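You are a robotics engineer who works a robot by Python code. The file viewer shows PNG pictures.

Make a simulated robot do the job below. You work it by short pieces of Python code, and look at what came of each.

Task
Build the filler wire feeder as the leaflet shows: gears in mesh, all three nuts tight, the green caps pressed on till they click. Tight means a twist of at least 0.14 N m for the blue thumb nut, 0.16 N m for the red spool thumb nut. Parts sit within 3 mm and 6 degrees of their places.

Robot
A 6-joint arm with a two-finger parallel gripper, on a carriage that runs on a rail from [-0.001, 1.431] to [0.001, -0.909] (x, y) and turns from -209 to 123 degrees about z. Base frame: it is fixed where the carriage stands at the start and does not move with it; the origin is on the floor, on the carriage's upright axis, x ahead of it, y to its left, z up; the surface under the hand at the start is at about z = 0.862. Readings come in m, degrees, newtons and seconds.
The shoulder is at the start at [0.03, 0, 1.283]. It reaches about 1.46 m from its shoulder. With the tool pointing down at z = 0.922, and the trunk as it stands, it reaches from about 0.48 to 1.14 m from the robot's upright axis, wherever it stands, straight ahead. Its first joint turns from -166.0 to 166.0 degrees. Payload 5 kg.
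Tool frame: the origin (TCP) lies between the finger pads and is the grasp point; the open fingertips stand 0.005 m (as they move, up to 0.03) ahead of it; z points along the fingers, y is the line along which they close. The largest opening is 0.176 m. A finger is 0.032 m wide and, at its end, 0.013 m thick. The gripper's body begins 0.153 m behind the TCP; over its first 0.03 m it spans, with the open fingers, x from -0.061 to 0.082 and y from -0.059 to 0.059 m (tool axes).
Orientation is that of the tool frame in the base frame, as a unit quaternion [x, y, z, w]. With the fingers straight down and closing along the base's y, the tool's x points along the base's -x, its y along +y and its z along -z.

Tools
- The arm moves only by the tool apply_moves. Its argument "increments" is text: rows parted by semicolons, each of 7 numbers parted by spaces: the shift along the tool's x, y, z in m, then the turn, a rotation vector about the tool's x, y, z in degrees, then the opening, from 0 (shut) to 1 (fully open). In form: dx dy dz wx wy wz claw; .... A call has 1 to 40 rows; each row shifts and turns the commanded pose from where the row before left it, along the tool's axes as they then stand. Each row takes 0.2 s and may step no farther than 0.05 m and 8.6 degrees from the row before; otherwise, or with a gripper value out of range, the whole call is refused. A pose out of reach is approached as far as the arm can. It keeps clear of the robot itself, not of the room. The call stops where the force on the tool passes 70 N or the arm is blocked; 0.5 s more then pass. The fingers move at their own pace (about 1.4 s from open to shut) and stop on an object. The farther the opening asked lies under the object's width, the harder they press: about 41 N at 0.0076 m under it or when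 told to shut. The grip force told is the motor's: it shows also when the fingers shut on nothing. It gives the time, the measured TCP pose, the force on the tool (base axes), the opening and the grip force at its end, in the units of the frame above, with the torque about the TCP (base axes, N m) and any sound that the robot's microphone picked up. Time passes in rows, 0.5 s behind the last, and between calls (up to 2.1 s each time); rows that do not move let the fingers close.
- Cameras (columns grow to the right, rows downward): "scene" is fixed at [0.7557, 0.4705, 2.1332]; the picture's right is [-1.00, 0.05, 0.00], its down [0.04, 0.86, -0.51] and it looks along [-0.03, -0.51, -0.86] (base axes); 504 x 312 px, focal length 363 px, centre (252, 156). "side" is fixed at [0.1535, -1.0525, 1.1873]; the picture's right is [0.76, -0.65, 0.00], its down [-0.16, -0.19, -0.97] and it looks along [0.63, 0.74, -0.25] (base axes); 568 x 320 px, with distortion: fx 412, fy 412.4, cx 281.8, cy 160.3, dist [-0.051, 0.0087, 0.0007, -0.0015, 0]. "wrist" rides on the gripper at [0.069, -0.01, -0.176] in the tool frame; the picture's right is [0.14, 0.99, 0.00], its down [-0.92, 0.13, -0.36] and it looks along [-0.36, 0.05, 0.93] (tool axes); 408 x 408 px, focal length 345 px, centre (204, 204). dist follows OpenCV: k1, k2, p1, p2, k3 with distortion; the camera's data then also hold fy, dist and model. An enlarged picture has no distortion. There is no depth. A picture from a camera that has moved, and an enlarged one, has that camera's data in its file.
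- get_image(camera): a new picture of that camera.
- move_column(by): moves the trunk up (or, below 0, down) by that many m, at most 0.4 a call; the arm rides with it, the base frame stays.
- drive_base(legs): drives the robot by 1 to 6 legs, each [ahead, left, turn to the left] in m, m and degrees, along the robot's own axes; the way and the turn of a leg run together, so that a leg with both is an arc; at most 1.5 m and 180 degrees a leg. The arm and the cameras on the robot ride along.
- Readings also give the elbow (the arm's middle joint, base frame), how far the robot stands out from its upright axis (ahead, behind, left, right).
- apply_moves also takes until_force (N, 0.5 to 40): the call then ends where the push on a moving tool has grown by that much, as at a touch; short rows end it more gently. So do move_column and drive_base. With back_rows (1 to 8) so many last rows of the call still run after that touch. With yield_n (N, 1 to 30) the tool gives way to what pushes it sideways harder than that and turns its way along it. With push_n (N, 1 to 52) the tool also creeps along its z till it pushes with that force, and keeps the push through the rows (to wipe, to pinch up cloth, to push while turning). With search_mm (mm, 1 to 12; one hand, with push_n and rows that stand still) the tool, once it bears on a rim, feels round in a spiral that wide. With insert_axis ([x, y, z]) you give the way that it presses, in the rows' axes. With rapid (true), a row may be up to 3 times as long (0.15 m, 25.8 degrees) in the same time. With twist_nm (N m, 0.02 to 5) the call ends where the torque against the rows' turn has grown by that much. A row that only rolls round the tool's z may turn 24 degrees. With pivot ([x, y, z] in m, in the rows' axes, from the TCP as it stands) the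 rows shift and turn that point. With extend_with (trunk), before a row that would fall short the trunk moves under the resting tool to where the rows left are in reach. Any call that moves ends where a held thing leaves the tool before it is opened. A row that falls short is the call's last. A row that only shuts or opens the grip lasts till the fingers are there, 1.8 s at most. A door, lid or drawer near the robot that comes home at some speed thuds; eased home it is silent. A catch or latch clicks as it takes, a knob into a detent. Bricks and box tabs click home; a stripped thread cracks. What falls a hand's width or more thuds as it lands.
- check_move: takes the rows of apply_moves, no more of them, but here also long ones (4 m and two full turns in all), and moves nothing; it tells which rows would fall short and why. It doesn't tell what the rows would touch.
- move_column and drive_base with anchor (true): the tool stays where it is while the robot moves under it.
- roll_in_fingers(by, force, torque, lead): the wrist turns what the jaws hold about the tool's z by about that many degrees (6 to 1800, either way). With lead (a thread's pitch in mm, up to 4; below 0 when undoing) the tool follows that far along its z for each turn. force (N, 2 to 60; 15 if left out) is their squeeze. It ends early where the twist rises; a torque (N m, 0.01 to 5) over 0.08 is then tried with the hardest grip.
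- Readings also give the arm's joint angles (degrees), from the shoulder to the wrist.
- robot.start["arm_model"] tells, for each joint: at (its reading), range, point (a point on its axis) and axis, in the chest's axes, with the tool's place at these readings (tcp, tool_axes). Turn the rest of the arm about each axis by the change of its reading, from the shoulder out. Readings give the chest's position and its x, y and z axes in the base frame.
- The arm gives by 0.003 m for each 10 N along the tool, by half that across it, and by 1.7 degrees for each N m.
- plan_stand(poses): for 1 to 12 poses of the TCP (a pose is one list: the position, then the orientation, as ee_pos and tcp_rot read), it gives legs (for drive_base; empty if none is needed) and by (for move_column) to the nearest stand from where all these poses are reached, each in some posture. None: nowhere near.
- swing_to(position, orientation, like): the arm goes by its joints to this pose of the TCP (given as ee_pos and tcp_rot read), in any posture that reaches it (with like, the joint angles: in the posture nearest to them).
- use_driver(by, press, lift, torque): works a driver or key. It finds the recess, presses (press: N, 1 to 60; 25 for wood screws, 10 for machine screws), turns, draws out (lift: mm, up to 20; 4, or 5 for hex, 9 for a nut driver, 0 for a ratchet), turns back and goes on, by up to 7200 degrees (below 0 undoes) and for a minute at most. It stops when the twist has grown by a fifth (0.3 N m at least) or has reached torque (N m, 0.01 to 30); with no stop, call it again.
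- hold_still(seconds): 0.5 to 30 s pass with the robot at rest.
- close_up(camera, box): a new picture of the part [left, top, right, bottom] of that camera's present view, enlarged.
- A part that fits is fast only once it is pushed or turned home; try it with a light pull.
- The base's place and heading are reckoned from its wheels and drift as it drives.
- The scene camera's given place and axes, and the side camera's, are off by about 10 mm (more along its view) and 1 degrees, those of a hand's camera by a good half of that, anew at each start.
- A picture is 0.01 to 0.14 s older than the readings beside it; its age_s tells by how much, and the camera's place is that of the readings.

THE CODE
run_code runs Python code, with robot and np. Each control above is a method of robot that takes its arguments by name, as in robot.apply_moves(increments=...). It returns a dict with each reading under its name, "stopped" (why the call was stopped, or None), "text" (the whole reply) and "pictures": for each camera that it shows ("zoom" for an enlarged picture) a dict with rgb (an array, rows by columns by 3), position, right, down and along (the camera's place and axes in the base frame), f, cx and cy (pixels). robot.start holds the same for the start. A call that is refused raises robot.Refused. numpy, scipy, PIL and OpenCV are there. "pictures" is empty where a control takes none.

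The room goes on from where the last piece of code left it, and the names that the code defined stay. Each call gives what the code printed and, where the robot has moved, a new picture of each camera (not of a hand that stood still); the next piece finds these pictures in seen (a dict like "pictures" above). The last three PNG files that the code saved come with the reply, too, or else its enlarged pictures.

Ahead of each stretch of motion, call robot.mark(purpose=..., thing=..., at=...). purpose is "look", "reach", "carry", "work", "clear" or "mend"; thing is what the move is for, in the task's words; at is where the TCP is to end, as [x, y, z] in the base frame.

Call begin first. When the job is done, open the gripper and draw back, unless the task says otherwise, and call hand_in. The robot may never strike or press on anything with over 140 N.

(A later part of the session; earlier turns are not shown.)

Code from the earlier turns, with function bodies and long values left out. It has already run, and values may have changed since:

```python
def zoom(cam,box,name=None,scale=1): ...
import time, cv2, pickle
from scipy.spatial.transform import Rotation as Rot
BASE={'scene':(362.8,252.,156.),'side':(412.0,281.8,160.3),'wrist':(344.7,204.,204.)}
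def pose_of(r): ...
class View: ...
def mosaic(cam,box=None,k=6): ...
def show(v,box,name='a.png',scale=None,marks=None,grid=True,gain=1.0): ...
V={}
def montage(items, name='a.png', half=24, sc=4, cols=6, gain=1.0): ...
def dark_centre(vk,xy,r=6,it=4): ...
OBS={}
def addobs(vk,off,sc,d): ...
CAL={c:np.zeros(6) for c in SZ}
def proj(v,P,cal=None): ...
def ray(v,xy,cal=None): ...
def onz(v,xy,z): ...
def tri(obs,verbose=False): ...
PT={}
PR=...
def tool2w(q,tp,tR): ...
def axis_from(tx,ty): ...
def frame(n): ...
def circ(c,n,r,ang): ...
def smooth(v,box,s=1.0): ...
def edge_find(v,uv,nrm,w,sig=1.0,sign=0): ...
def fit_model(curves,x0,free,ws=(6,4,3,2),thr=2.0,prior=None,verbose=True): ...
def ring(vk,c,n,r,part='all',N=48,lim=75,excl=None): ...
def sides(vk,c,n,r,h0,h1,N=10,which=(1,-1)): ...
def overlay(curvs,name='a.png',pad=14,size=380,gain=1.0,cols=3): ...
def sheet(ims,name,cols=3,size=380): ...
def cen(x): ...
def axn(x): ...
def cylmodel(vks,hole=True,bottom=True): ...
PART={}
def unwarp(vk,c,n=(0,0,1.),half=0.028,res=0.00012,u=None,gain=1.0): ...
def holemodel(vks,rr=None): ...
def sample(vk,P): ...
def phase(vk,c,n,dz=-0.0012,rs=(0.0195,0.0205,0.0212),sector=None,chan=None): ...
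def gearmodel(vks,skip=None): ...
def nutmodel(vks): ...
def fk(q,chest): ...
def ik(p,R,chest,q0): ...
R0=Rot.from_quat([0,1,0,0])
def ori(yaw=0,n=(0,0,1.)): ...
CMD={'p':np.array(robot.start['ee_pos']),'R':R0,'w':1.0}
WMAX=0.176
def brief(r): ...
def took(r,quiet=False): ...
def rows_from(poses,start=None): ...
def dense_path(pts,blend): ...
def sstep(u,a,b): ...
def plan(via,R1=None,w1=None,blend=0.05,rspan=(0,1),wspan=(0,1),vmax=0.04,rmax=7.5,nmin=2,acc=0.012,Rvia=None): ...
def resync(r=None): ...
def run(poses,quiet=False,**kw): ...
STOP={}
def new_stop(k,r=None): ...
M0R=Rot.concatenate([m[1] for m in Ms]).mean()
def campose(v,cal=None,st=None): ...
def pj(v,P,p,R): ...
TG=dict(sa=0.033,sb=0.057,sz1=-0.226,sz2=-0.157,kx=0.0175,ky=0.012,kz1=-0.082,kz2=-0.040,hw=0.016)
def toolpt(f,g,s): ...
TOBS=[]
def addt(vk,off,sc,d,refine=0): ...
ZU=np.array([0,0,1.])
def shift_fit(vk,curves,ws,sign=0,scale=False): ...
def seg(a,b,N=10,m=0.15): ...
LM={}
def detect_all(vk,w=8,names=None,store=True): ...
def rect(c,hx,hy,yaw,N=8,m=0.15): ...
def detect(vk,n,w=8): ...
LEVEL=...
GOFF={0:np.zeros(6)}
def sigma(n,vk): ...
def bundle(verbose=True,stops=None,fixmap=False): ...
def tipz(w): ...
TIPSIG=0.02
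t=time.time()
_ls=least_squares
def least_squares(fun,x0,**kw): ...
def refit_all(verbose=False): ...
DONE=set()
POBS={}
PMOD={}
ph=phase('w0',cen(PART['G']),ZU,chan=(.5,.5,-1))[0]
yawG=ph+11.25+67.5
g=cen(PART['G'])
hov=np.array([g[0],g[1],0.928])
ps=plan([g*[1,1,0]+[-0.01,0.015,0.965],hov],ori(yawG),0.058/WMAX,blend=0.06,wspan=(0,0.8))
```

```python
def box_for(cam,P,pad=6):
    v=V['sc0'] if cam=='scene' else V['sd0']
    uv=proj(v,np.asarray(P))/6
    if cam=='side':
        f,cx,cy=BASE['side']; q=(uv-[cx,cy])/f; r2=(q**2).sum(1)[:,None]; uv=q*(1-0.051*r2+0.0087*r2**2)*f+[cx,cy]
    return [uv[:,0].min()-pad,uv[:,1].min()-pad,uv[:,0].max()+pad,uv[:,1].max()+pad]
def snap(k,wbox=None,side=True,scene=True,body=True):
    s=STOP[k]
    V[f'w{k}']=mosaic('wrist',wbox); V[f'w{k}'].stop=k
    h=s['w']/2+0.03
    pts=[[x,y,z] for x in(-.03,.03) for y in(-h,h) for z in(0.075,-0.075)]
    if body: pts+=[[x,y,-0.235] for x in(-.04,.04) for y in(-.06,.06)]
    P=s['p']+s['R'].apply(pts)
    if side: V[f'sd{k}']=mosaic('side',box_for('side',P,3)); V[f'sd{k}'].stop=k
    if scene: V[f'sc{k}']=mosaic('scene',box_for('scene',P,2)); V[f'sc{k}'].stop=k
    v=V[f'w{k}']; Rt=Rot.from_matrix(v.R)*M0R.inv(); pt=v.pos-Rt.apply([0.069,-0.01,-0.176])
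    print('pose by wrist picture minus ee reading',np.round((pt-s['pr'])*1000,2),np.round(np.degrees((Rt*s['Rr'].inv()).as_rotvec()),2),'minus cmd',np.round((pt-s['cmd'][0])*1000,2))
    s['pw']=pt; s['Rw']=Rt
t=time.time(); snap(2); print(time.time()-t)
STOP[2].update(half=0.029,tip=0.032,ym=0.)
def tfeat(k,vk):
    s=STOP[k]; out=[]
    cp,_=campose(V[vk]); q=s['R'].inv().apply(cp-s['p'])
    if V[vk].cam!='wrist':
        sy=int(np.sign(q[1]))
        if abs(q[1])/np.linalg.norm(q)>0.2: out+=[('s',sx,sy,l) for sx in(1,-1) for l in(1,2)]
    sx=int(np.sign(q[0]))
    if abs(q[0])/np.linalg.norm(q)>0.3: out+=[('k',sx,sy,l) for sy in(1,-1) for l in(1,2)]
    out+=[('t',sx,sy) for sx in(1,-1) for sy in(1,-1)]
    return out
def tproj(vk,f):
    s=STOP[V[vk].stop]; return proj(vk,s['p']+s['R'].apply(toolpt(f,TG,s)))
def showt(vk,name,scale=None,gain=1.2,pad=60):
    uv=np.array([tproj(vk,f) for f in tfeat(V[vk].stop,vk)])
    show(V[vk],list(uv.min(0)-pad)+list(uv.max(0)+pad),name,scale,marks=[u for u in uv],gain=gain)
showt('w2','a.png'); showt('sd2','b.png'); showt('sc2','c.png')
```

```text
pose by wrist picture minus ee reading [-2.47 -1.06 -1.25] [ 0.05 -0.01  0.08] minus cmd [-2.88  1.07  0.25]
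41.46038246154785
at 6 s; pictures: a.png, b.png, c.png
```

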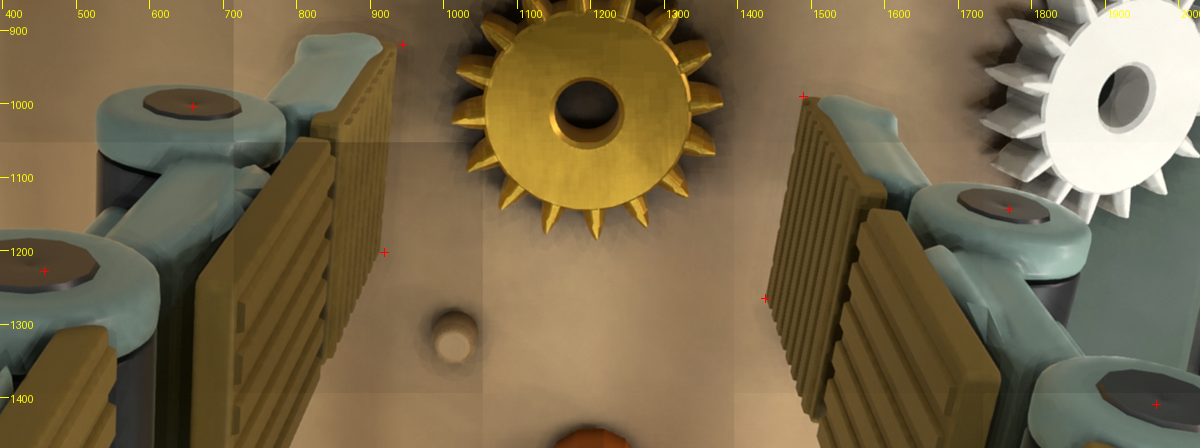

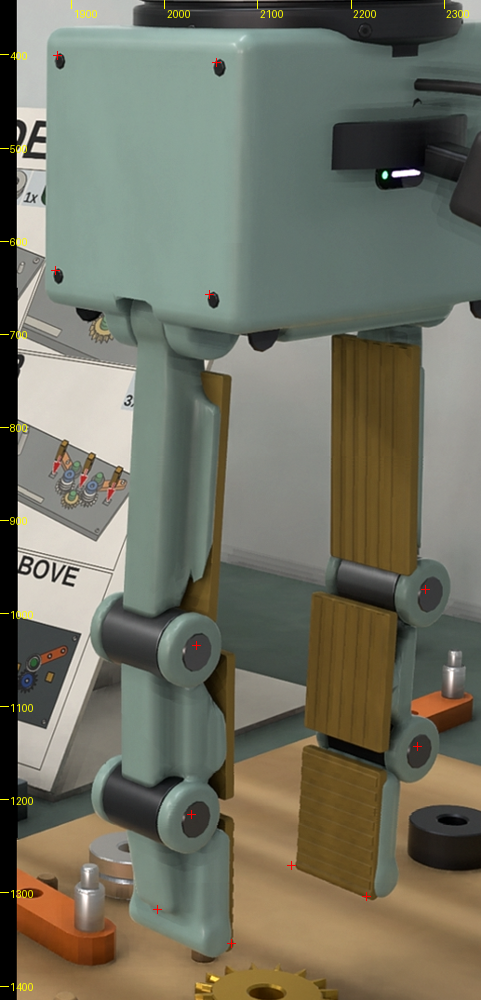

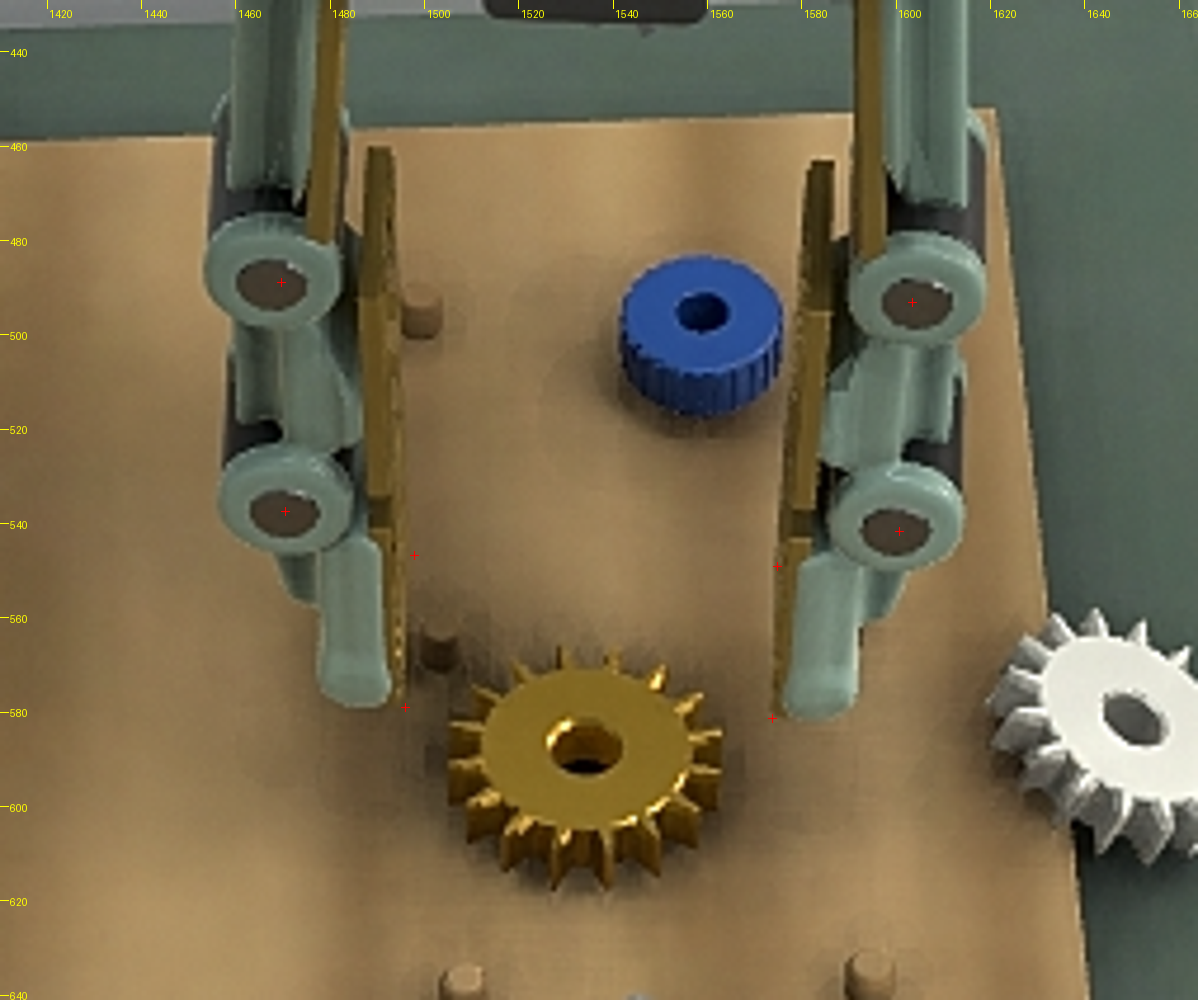

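```python
TOBS[:]=[o for o in TOBS if not(o[1][0]=='k' and o[1][3]==1)]
del TG['kz1']
def tfeat(k,vk):
    s=STOP[k]; out=[]
    cp,_=campose(V[vk]); q=s['R'].inv().apply(cp-s['p'])
    if V[vk].cam!='wrist':
        sy=int(np.sign(q[1]))
        if abs(q[1])/np.linalg.norm(q)>0.25: out+=[('s',sx,sy,l) for sx in(1,-1) for l in(1,2)]
    sx=int(np.sign(q[0]))
    if abs(q[0])/np.linalg.norm(q)>0.3: out+=[('k',sx,sy,2) for sy in(1,-1)]
    return out
def detect_tool(vk,w=10):
    k=V[vk].stop; s=STOP[k]; out=[]; ang=np.linspace(0,2*np.pi,36,endpoint=False)
    TOBS[:]=[o for o in TOBS if not(o[0]==vk and o[1][0] in 'sk')]
    for f in tfeat(k,vk):
        P=s['p']+s['R'].apply(toolpt(f,TG,s)); uv=proj(vk,P); H,W=V[vk].rgb.shape[:2]
        if not(30<uv[0]<W-30 and 30<uv[1]<H-30): continue
        n=s['R'].apply([0,f[2],0.] if f[0]=='s' else [f[1],0,0.]); r=0.0022 if f[0]=='s' else 0.0057
        u=s['R'].apply([0,0,1.]); ww=np.cross(n,u)
        c=(P+r*(np.outer(np.cos(ang),u)+np.outer(np.sin(ang),ww)),np.outer(-np.sin(ang),u)+np.outer(np.cos(ang),ww))
        u0=proj(vk,c[0]); t0=proj(vk,c[0]+1e-4*c[1])-u0; outw=np.sign(((u0-uv)*np.stack([t0[:,1],-t0[:,0]],1)).sum())
        ws=w*(0.4 if V[vk].cam=='scene' else 1)
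        o=shift_fit(vk,[c],(ws,max(3,ws/2),3,2),sign=outw,scale=True)
        if o is None: continue
        z,inl=o
        if inl<(0.5 if V[vk].cam=='wrist' else 0.75) or abs(z[2])>(4 if V[vk].cam=='wrist' else 2): continue
        TOBS.append((vk,f,uv+z[:2])); out.append((f,np.round(z[:2],1).tolist(),round(float(inl),2),round(float(z[2]*outw),1)))
    print(vk,out)
STOP[2]['p']=STOP[2]['pr']+[0,-0.001,-0.0012]
for vk in('sd0g','sc0g','sd1','sc1','w2','sd2','sc2'): detect_tool(vk)
d=detect_all('w2',16)
montage([(str(f),vk,xy) for vk,f,xy in TOBS if V[vk].stop==2]+[(n,'w2',x[0]) for n,x in d.items()],'a.png',half=50,sc=2,cols=7)
```

```text
sd0g [(('k', 1, 1, 2), [1.3, 0.6], 0.94, -0.3), (('k', 1, -1, 2), [-1.7, 0.0], 0.92, -0.7)]
sc0g [(('s', 1, 1, 1), [0.2, -0.2], 1.0, -0.5), (('s', 1, 1, 2), [0.0, -0.1], 1.0, -0.6), (('s', -1, 1, 1), [0.1, -0.2], 1.0, -0.5), (('s', -1, 1, 2), [0.0, -0.1], 1.0, -0.5)]
sd1 [(('s', 1, -1, 1), [-0.0, -0.8], 1.0, -0.4), (('s', 1, -1, 2), [-0.0, -0.3], 1.0, -0.4), (('s', -1, -1, 1), [0.1, -0.6], 1.0, -0.4), (('s', -1, -1, 2), [0.0, -0.2], 1.0, -0.5), (('k', 1, 1, 2), [1.3, 1.3], 0.94, -0.4), (('k', 1, -1, 2), [-2.6, -1.5], 0.89, -0.8)]
sc1 [(('s', 1, 1, 1), [0.1, 0.0], 1.0, -0.5), (('s', 1, 1, 2), [0.2, -0.2], 1.0, -0.4), (('s', -1, 1, 1), [0.0, 0.1], 1.0, -0.6), (('s', -1, 1, 2), [0.1, 0.0], 1.0, -0.5)]
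w2 [(('k', 1, 1, 2), [-5.4, -3.8], 0.61, 1.1), (('k', 1, -1, 2), [-1.0, -2.7], 0.67, 0.9)]
sd2 [(('s', 1, 1, 1), [0.9, 0.6], 1.0, -0.4), (('s', 1, 1, 2), [1.0, 1.0], 1.0, -0.4), (('s', -1, 1, 1), [0.1, 1.0], 1.0, -0.4), (('s', -1, 1, 2), [0.4, 1.2], 1.0, -0.4), (('k', 1, 1, 2), [1.8, 0.4], 0.97, -0.7), (('k', 1, -1, 2), [-0.1, 0.4], 0.94, -0.6)]
sc2 [(('k', -1, 1, 2), [-0.8, -0.0], 1.0, -0.5), (('k', -1, -1, 2), [-0.2, 0.3], 1.0, -0.5)]
w2 {'P1': ([-2.8, 2.3], 1.0, 0.5), 'P2': ([-2.9, 0.7], 1.0, 0.5), 'T1': ([-2.4, 1.8], 1.0, 0.6), 'H1': ([-4.0, 1.1], 1.0, -0.2), 'g3': ([-1.7, 1.1], 0.81, 1.9)}
at 6 s; pictures: a.png
```

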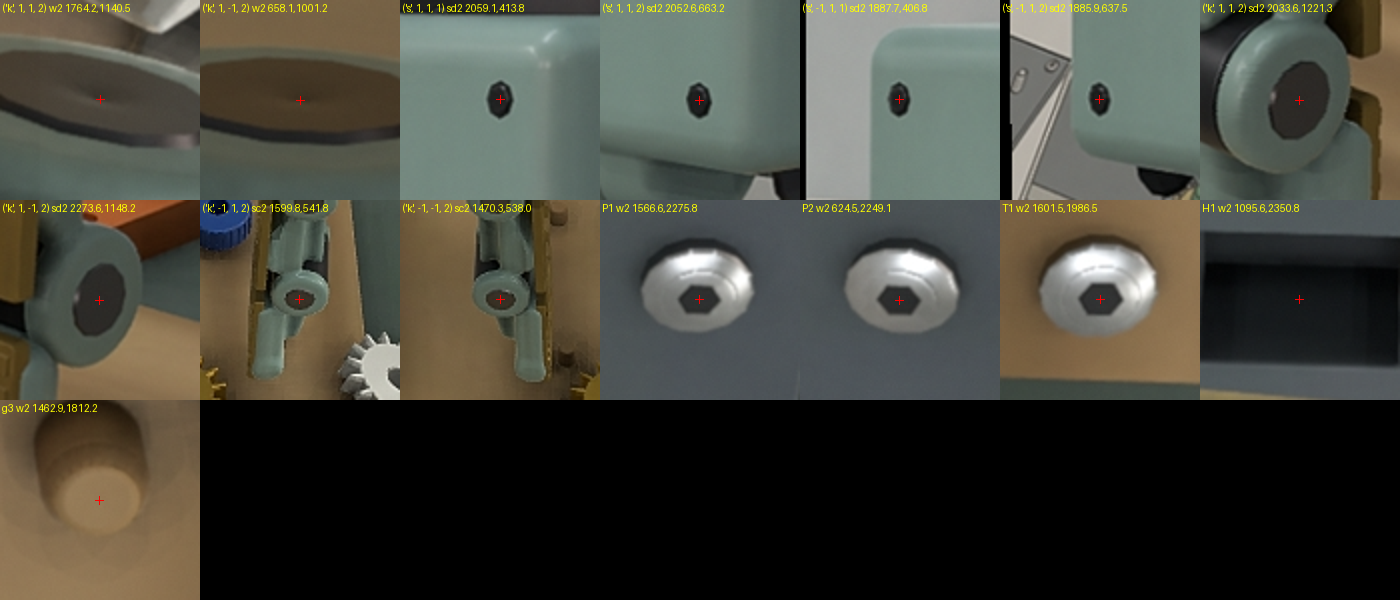

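```python
for n in LM:
    if n[0]=='g': LM[n]=('tip',0.00295)
PT['N1h']=cen(PART['N1']); LM['N1h']=('hole',0.0043)
for n in('L1a','L1b','L2a','L2b'):
    X=tri(PR[n]); PT[n]=onz('w0',proj('w0',X),0.8683 if n[1]=='1' else 0.8563); LM[n]=('hole',0.004)
for vk in('w0','w1','sd0','sc0'): detect_all(vk,6 if vk!='sc0' else 3,names=['N1h','L1a','L1b','L2a','L2b'])
d=detect_all('w2',10)
TOBS.append(('w2',('t',1,1),np.array((1490.,990.5)))); TOBS.append(('w2',('t',-1,1),np.array((1440.,1265.)))); 
TOBS.append(('w2',('t',1,-1),np.array((938.,915.)))); TOBS.append(('w2',('t',-1,-1),np.array((914.,1201.))))
STOP[2]['pr']=STOP[2]['pr']+[0,-0.001,-0.0008]
bundle()
montage([(str(f),vk,xy) for vk,f,xy in TOBS if V[vk].stop==2 and f[0]=='t']+[(n,'w2',x[0]) for n,x in d.items()],'a.png',half=50,sc=2,cols=7,gain=1.3)
```

```text
w0 {'L1a': ([2.3, -2.0], 1.0, 1.3), 'L1b': ([0.8, -0.3], 1.0, 1.3), 'L2a': ([0.9, -0.5], 1.0, 0.8), 'L2b': ([1.3, -0.7], 1.0, 0.7)}
w1 {'L1a': ([3.4, -2.9], 1.0, 1.9), 'L1b': ([1.4, -0.7], 1.0, 2.0)}
sd0 {'N1h': ([0.1, 0.0], 1.0, 0.0), 'L1a': ([-2.0, 0.3], 1.0, 0.4), 'L1b': ([-0.3, 0.1], 1.0, 0.5), 'L2a': ([-1.1, 0.1], 1.0, 0.2), 'L2b': ([-1.6, 0.2], 1.0, 0.2)}
sc0 {'N1h': ([0.0, -0.2], 1.0, -0.1), 'L1a': ([0.9, 0.4], 1.0, 0.1), 'L1b': ([0.1, 0.1], 1.0, 0.1)}
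w2 {'P1': ([-2.8, 2.3], 1.0, 0.5), 'P2': ([-2.9, 0.7], 1.0, 0.5), 'T1': ([-2.4, 1.8], 1.0, 0.6), 'H1': ([-4.0, 1.1], 1.0, -0.2), 'g1': ([-1.4, -0.1], 1.0, 0.4), 'g3': ([-1.5, 0.3], 0.86, -1.0), 'g5': ([-1.8, -0.2], 0.92, 0.4), 'g6': ([-2.7, 0.4], 0.83, -0.2), 'N1h': ([4.0, 1.4], 0.89, 1.9), 'L1a': ([1.6, 3.6], 1.0, 2.0), 'L1b': ([-1.1, 1.7], 1.0, 2.2)}
cost 28.182890011304906 426
scene [ 1.1555  0.0873 -0.2821] [ 6.5259 -3.4806  0.4277]
side [-0.6141  0.1237  0.8191] [0.2021 6.7726 4.2361]
wrist [-0.5321  0.3644  0.3941] [ 0.4151  2.5124 -4.7487]
{'sa': np.float64(31.01), 'sb': np.float64(59.06), 'sz1': np.float64(-224.47), 'sz2': np.float64(-165.43), 'kx': np.float64(17.25), 'ky': np.float64(17.79), 'kz2': np.float64(-45.24), 'hw': np.float64(16.0)}
stop 0 true-read [ 0.28 -0.32 -0.18] [-0.02  0.   -0.05] true-cmd [ 0.28 -0.32 -0.18] [-0.02  0.    0.06] w 0.176 2half,tip,ym [177.02   5.93  -0.14]
stop 1 true-read [-0.17  0.29  0.55] [-0.03 -0.01 -0.04] true-cmd [-0.17  0.29  0.55] [-0.03 -0.01 -0.04] w 0.176 2half,tip,ym [177.     5.88  -0.14]
stop 2 true-read [-0.07  0.05 -0.29] [-0.03 -0.04  0.09] true-cmd [-0.47  1.18  0.41] [ 0.13 -0.04 -0.19] w 0.058 2half,tip,ym [58.89 30.96 -0.07]
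  big ('t', 1, 1) w0 [-1.5 -0.3]
  big ('t', -1, -1) w0 [ 0.6 -2.2]
  big ('t', 1, -1) sd1 [-0.8 -1.7]
  big ('t', 1, -1) w2 [-1.7  2.6]
  big ('t', -1, -1) w2 [-1.6 -0.1]
at 6 s; pictures: a.png
```

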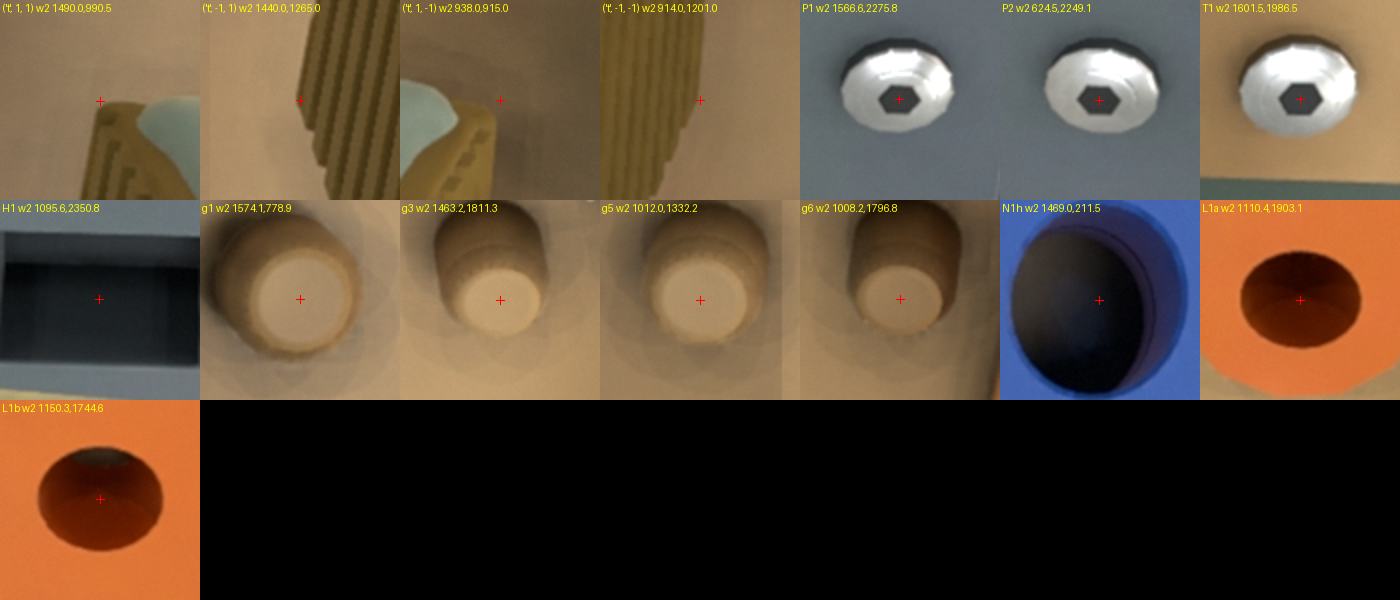

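```python
def tipz(w):
    L=0.09; return 0.0311-L*(1-np.sqrt(1-((w/2-0.0256)/L)**2))
TIPSIG=0.001
print([round(tipz(w)*1000,1) for w in(.176,.058,.044,.03,.017)])
refit_all()
m=gearmodel(['w2','sd2','sc2']); x=fit_model(m,PART['G'],['x','y','z','r','rh'],ws=(4,3,2)); print(cen(PART['G']),phase('w2',cen(x),ZU,chan=(.5,.5,-1)))
ZP=PT['H1'][2]; ZT=PT['X2'][2]; ZB=ZT-0.012; print(ZP,ZT)
def err(k):
    s=STOP[k]; return s['p']-s['cmd'][0],s['R']*s['cmd'][1].inv()
def hold(w,n=1): return [(CMD['p'].copy(),CMD['R'],w)]*n
def then(ps,w,n=1): return ps+[(ps[-1][0],ps[-1][1],w)]*n
g=cen(x); tgt=np.array([g[0],g[1],ZT+0.002+0.031])-0.7*err(2)[0]
ps=plan([tgt],None,0.052/WMAX,vmax=0.015,acc=0.008)
r=run(then(ps,0.040/WMAX)); new_stop(3)
```

```text
[np.float64(6.0), np.float64(31.0), np.float64(31.0), np.float64(30.5), np.float64(29.5)]
{'x': 674.05, 'y': -631.77, 'z': 869.26, 'r': 17.08, 'rh': 5.34, 'tx': 0.0, 'ty': 0.0, 'yaw': 6.53} mad px 0.38
[ 0.6739 -0.6315  0.8695] (np.float64(6.544439783131417), np.float64(47.20948198627425))
0.8634898860639412 0.8594298420709615
stopped: None | time_s: 7.6 | ee_pos: [0.674, -0.6319, 0.8923] | tcp_rot: [-0.676, 0.737, 0.003, 0.0] | force: [0.5, 0.6, -0.4] | wrist_torque: [0.01, -0.01, -0.02] | width: 0.0439 | grasp_force: 16.4 | joint angles: [44.5, 50.3, 0.0, 82.7, 0.1, 47.3, -129.6] | chest [0.0003, 0.0005, 1.1328]
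   >> joints allow a turn about the tool's z of: [300.0, -40.0]
   meas-cmd mm [-0.38  0.69  0.16] deg [ 0.25  0.23 -0.27]
at 8 s; pictures: scene, wrist, side
```

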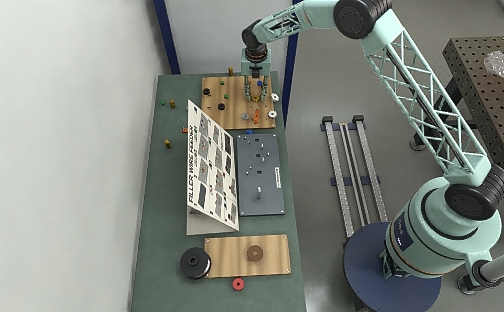

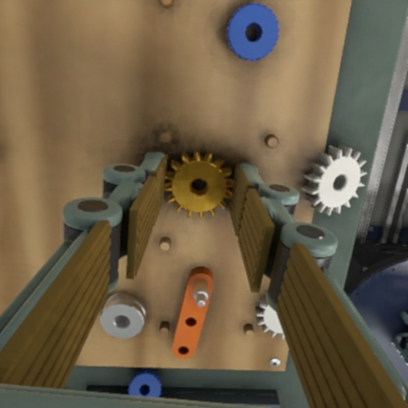

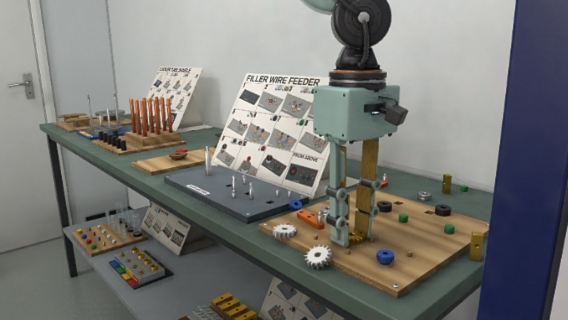

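```python
def init_stop(k):
    s=STOP[k]; s.update(half=s['w']/2+0.0003,tip=tipz(s['w']),ym=0.0)
def locate(k,w=12,verbose=True,use_tool=True):
    """pose of the hand at stop k against the frozen map"""
    s=STOP[k]; vks=[vk for vk in(f'w{k}',f'sd{k}',f'sc{k}') if vk in V]
    import io,contextlib
    for it,ww in enumerate((w,5)):
        with contextlib.redirect_stdout(io.StringIO()):
            for n in OBS: OBS[n].pop(f'w{k}',None)
            d=detect_all(f'w{k}',ww,names=[n for n in LM if n not in GONE]) if f'w{k}' in V else {}
            for vk in vks: detect_tool(vk,ww)
        ns=list(d); P=np.array([PT[n] for n in ns]); xy=np.array([d[n][0] for n in ns]); sg=np.array([sigma(n,f'w{k}') for n in ns])
        tob=[o for o in TOBS if V[o[0]].stop==k]
        go=GOFF.get(s['grp']); known=go is not None
        if not known: go=np.zeros(6)
        def mk(z): return dict(p=s['pr']+z[:3],R=Rot.from_rotvec(z[3:6])*s['Rr'],half=z[6],tip=z[7],ym=z[8])
        def res(z):
            st=mk(z); r=[]
            if ns: r.append(((pj(V[f'w{k}'],P,*campose(V[f'w{k}'],None,st))-xy)/sg[:,None]).ravel())
            for vk,f,uv in tob:
                e=pj(V[vk],st['p']+st['R'].apply(toolpt(f,TG,st)),*campose(V[vk],None,st))-uv
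                r.append(e/({'s':0.4,'k':0.8,'t':1.5}[f[0]]*(2 if V[vk].cam=='wrist' else 1)))
            r.append((z[:3]-go[:3]-np.cross(go[3:],s['pr']-[0.68,-0.4,0.9]))/(0.0008 if known else 0.01)); r.append((z[3:6]-go[3:])/np.radians(0.15 if known else 1))
            r.append([(z[6]-s['w']/2-0.0003)/0.001,(z[7]-tipz(s['w']))/0.001,z[8]/0.0005])
            return np.concatenate(r)
        z0=np.r_[s['p']-s['pr'],(s['R']*s['Rr'].inv()).as_rotvec(),s['half'],s['tip'],s['ym']]
        o=_ls(res,z0,x_scale=1e-3); o=_ls(res,o.x,x_scale=1e-3,loss='cauchy',f_scale=2); s.update(mk(o.x))
    z=o.x
    if verbose:
        e=[(n,np.round(proj(f'w{k}',PT[n])-d[n][0],1).tolist()) for n in ns]
        print('stop',k,'marks',ns,'bad',[a for a in e if np.abs(a[1]).max()>1.6],'tool feats',len(tob),'rms',round(float(np.sqrt(np.mean(o.fun**2))),2))
        print('  true-read',np.round(z[:3]*1000,2),np.round(np.degrees(z[3:6]),2),'true-cmd',np.round(err(k)[0]*1000,2),np.round(np.degrees(err(k)[1].as_rotvec()),2),'w',s['w'],'2half,tip,ym',np.round(z[6:]*[2000,1000,1000],2))
GONE=set()
def look(k,wbox=[0,0,408,408],**kw):
    if k not in STOP: new_stop(k)
    init_stop(k); snap(k,wbox,**kw); locate(k)
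def snap(k,wbox=None,side=True,scene=True,body=True):
    s=STOP[k]
    V[f'w{k}']=mosaic('wrist',wbox); V[f'w{k}'].stop=k
    h=s['w']/2+0.03
    pts=[[x,y,z] for x in(-.035,.035) for y in(-h,h) for z in(0.08,-0.075)]
    if body: pts+=[[x,y,-0.235] for x in(-.04,.04) for y in(-.06,.06)]
    P=s['p']+s['R'].apply(pts)
    if side: V[f'sd{k}']=mosaic('side',box_for('side',P,3)); V[f'sd{k}'].stop=k
    if scene: V[f'sc{k}']=mosaic('scene',box_for('scene',P,2)); V[f'sc{k}'].stop=k
def vs(k): return [vk for vk in(f'w{k}',f'sd{k}',f'sc{k}') if vk in V]
def inhand(k,x):
    s=STOP[k]; c=s['R'].inv().apply(cen(x)-s['p']); n=s['R'].inv().apply(axn(x))
    print('  in hand: centre mm',np.round(c*1000,2),'axis off deg',np.round(np.degrees(n[:2]),2)); return c,n
look(3)
m=gearmodel(vs(3)); x=fit_model(m,x,['x','y','z','r','rh','tx','ty'],ws=(4,3,2)); inhand(3,x); print(phase('w3',cen(x),axn(x),chan=(.5,.5,-1)))
overlay(m(x),'a.png',pad=60,size=460,gain=1.3)
```

```text
stop 3 marks ['T1', 'g1', 'g5', 'L1a', 'L1b'] bad [] tool feats 10 rms 0.29
  true-read [ 0.16 -0.01 -0.45] [ 0.03 -0.09  0.1 ] true-cmd [-0.22  0.69 -0.29] [ 0.28  0.14 -0.17] w 0.0439 2half,tip,ym [44.06 31.   -0.14]
{'x': 674.37, 'y': -631.71, 'z': 869.31, 'r': 17.11, 'rh': 5.37, 'tx': -0.91, 'ty': 0.45, 'yaw': 6.53} mad px 0.25
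  in hand: centre mm [-0.11 -0.25 22.54] axis off deg [-0.64  1.11]
(np.float64(6.331576326778565), np.float64(41.40071658822275))
at 8 s; pictures: a.png
```

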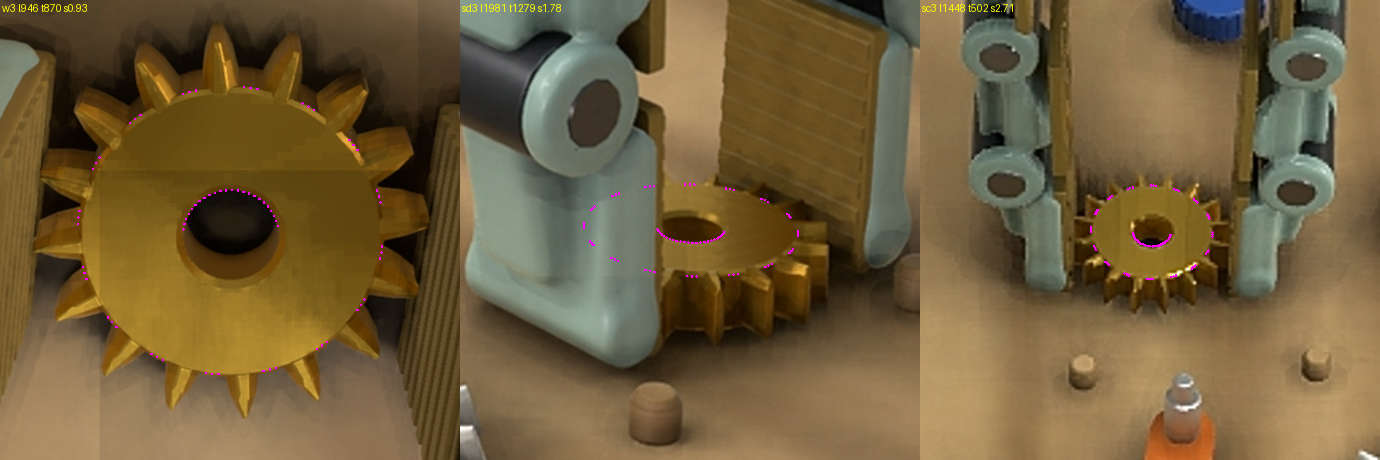

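```python
def aim(p,R,k,gain=1.0):
    """commanded pose that should give true pose p,R, from the offset seen at stop k"""
    e,Q=err(k); return np.asarray(p)-gain*e,Rot.from_rotvec(-gain*Q.as_rotvec())*R
SI=PT['SI']; cG=np.array([-0.0001,-0.0002,0.0225])
Rt=ori(yawG); pt=np.array([SI[0],SI[1],SI[2]+0.006+0.010])-Rt.apply(cG)
p1,R1=aim(pt,Rt,3,0.7)
robot.mark(purpose='carry',thing='brass gear',at=[float(SI[0]),float(SI[1]),float(ZP+0.0325)])
a=CMD['p'].copy()
ps=plan([[a[0],a[1],0.965],[p1[0],p1[1],0.965],p1],R1,blend=0.045)
print(len(ps)); r=run(ps); look(4)
def carried(k,c,n=(0,0,-1.)):
    s=STOP[k]; C=s['p']+s['R'].apply(c); N=s['R'].apply(n)
    return dict(x=C[0],y=C[1],z=C[2],tx=np.arctan2(N[0],N[2]),ty=np.arctan2(N[1],N[2]))
x.update(carried(4,cG))
m=gearmodel(vs(4)); x=fit_model(m,x,['x','y','z','r','rh','tx','ty'],ws=(4,3,2)); inhand(4,x); print(phase('w4',cen(x),axn(x),chan=(.5,.5,-1)),'off',(cen(x)-SI)*1000)
overlay(m(x),'a.png',pad=60,size=460,gain=1.3)
```

```text
13
stopped: None | time_s: 10.7 | ee_pos: [0.6393, -0.3225, 0.9191] | tcp_rot: [-0.676, 0.737, -0.003, 0.0] | force: [-1.0, 0.2, -1.5] | wrist_torque: [0.0, -0.08, -0.03] | width: 0.0439 | grasp_force: 15.6 | joint angles: [27.9, 35.5, 0.0, 114.4, -0.5, 30.0, -112.6] | chest [0.0002, 0.0006, 1.1328]
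   >> joints allow a turn about the tool's z of: [280.0, -60.0]
   meas-cmd mm [-0.62  2.08 -1.02] deg [-0.05 -0.14 -0.39]
stop 4 marks ['P1', 'SR', 'SL', 'A1', 'A2', 'H1'] bad [] tool feats 10 rms 0.78
  true-read [-0.33 -1.1  -0.19] [0.06 0.22 0.13] true-cmd [-0.95  0.98 -1.21] [ 0.01  0.08 -0.27] w 0.0439 2half,tip,ym [43.82 31.04 -0.22]
{'x': 639.35, 'y': -323.14, 'z': 894.95, 'r': 17.37, 'rh': 5.76, 'tx': -3.03, 'ty': -2.89, 'yaw': 6.53} mad px 0.51
  in hand: centre mm [-0.56 -0.33 23.96] axis off deg [3.32 2.74]
(np.float64(6.069575012266518), np.float64(19.01268152093357)) off [-0.6211  0.8754 13.5296]
at 11 s; pictures: scene, wrist, side, a.png
```

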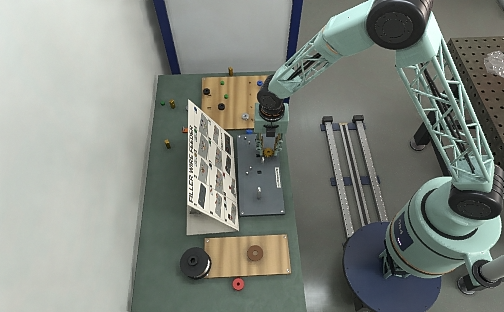

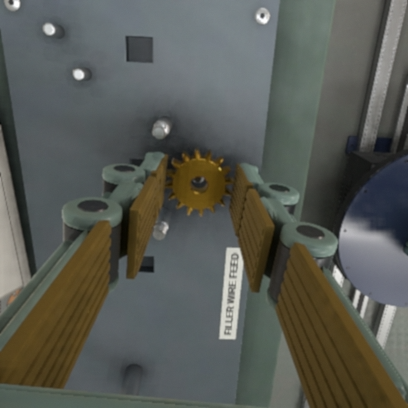

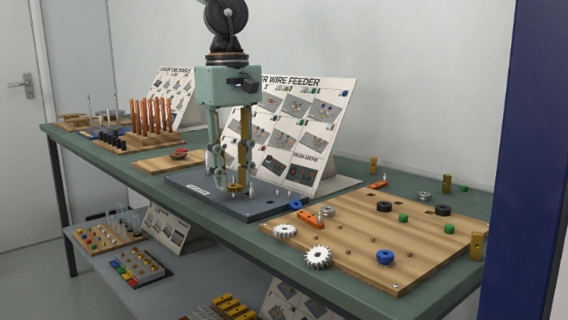

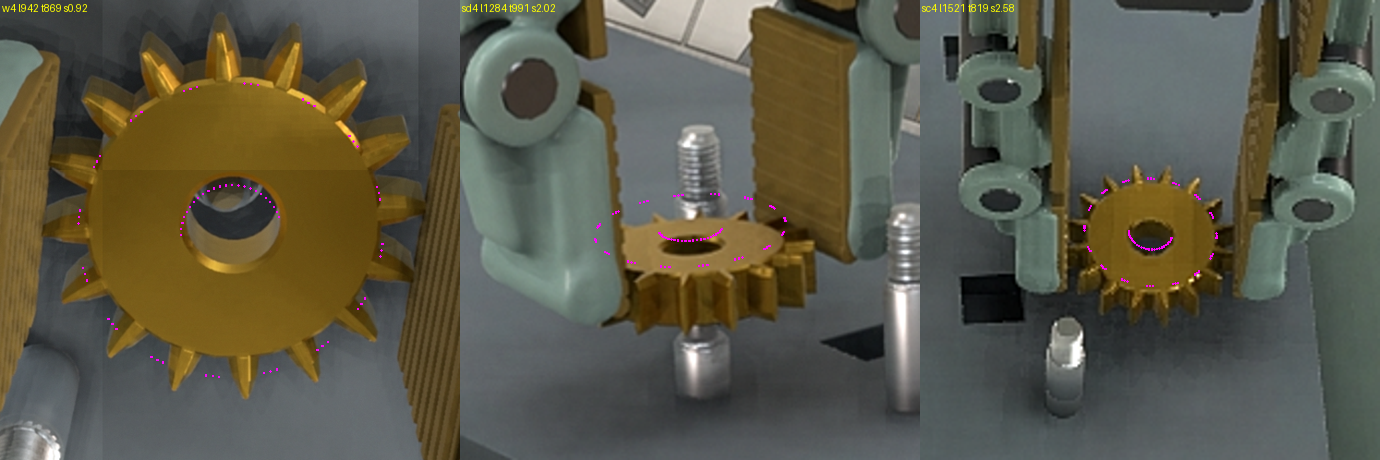

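```python
X=tri({'w4':(942+233/0.92,869+222/0.92),'sd4':(1284+(692-460)/2.02,991+244/2.02),'sc4':(1521+(1151-920)/2.58,819+238/2.58)},True)
x.update(zip('xyz',X)); x.update(tx=0,ty=0,r=0.0171,rh=0.0054)
x=fit_model(m,x,['x','y','z','tx','ty'],ws=(6,4,3,2)); cG4,nG4=inhand(4,x); print(phase('w4',cen(x),axn(x),chan=(.5,.5,-1)),'off',(cen(x)-SI)*1000)
overlay(m(x),'a.png',pad=60,size=460,gain=1.3)
show(V['sd4'],[1310,1040,1500,1200],'b.png',gain=1.3)
```

```text
[ 0.6391 -0.3236  0.8921] {'w4': array([-0. ,  0.1]), 'sd4': array([-0.1,  0.4]), 'sc4': array([-0.1, -0.9])}
{'x': 639.2, 'y': -323.62, 'z': 891.78, 'r': 17.1, 'rh': 5.4, 'tx': 0.14, 'ty': 0.67, 'yaw': 6.53} mad px 0.32
  in hand: centre mm [-0.09 -0.22 27.13] axis off deg [-0.49 -0.11]
(np.float64(6.406034282618362), np.float64(46.49286175500053)) off [-0.7728  0.3979 10.3603]
at 11 s; pictures: a.png, b.png
```

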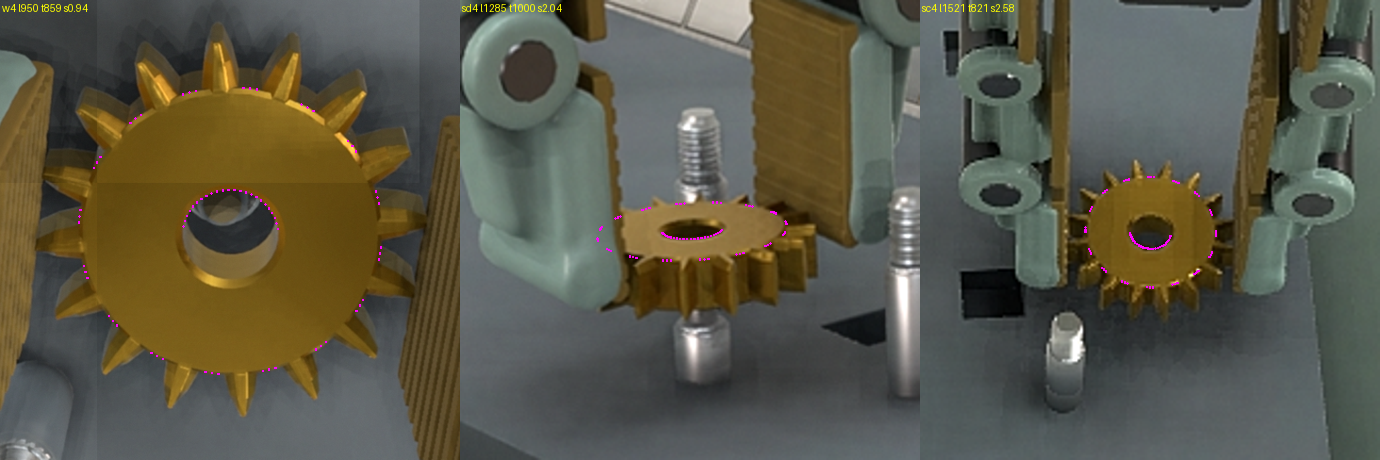

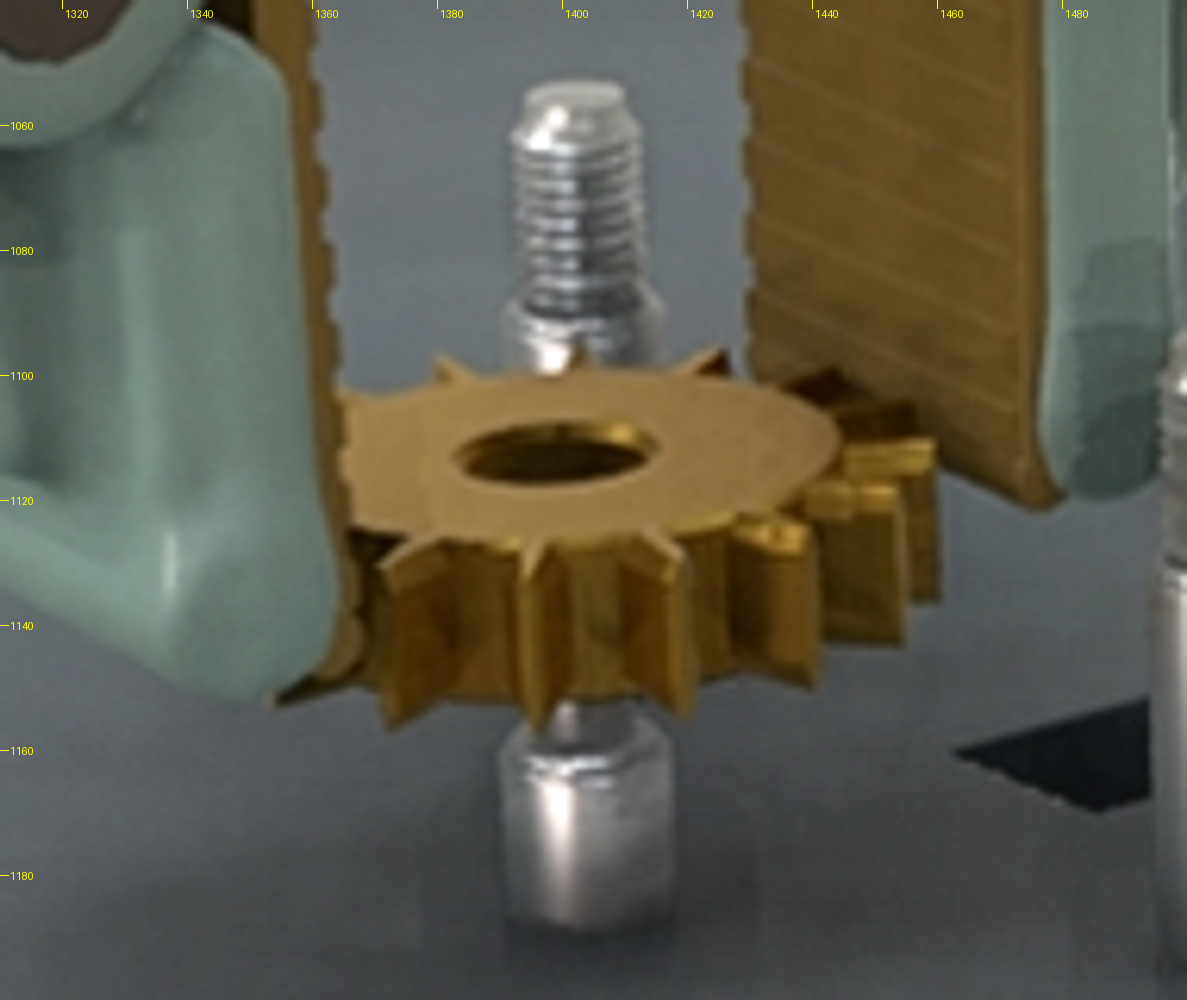

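```python
def line(dps,w=None,R=None):
    a=CMD['p'].copy(); w=CMD['w'] if w is None else w
    return [(a+np.array(d,float),CMD['R'] if R is None else R,w) for d in dps]
d=SI-cen(x); d[2]=0; drop=cen(x)[2]-0.010-ZP
ps=line([d+[0,0,-0.002],d+[0,0,-0.006],d+[0,0,-0.010],d+[0,0,-0.014],d+[0,0,-drop+0.001],d+[0,0,-drop-0.001]])
r=run(ps,until_force=7); look(5)
x.update(carried(5,cG4)); m=gearmodel(vs(5))
x=fit_model(m,x,['x','y','z','tx','ty'],ws=(6,4,3,2)); inhand(5,x); print(phase('w5',cen(x),axn(x),chan=(.5,.5,-1)),'off',(cen(x)-[SI[0],SI[1],ZP])*1000)
overlay(m(x),'a.png',pad=60,size=460,gain=1.3)
```

```text
stopped: None | time_s: 12.3 | ee_pos: [0.6396, -0.3232, 0.9009] | tcp_rot: [-0.676, 0.737, -0.003, -0.001] | force: [0.4, -0.3, -1.1] | wrist_torque: [0.01, 0.07, 0.01] | width: 0.0439 | grasp_force: 15.7 | joint angles: [27.8, 36.9, 0.0, 114.6, -0.6, 28.4, -112.4] | chest [0.0004, 0.0004, 1.1328]
   >> joints allow a turn about the tool's z of: [280.0, -60.0]
   meas-cmd mm [-1.09  1.78  0.07] deg [-0.13 -0.05 -0.39]
stop 5 marks ['P1', 'SL', 'A1', 'A2', 'H1'] bad [] tool feats 10 rms 0.58
  true-read [ 0.75 -0.75 -0.04] [0.12 0.05 0.13] true-cmd [-0.34  1.03  0.03] [-0.02  0.   -0.26] w 0.0439 2half,tip,ym [43.84 31.13 -0.17]
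{'x': 640.63, 'y': -324.03, 'z': 873.84, 'r': 17.1, 'rh': 5.4, 'tx': 0.59, 'ty': -0.15, 'yaw': 6.53} mad px 0.39
  in hand: centre mm [-0.04 -0.23 27.02] axis off deg [ 0.3  -0.72]
(np.float64(6.494769689431771), np.float64(45.86242748883604)) off [ 0.6541 -0.0123 10.3503]
at 12 s; pictures: scene, wrist, side, a.png
```

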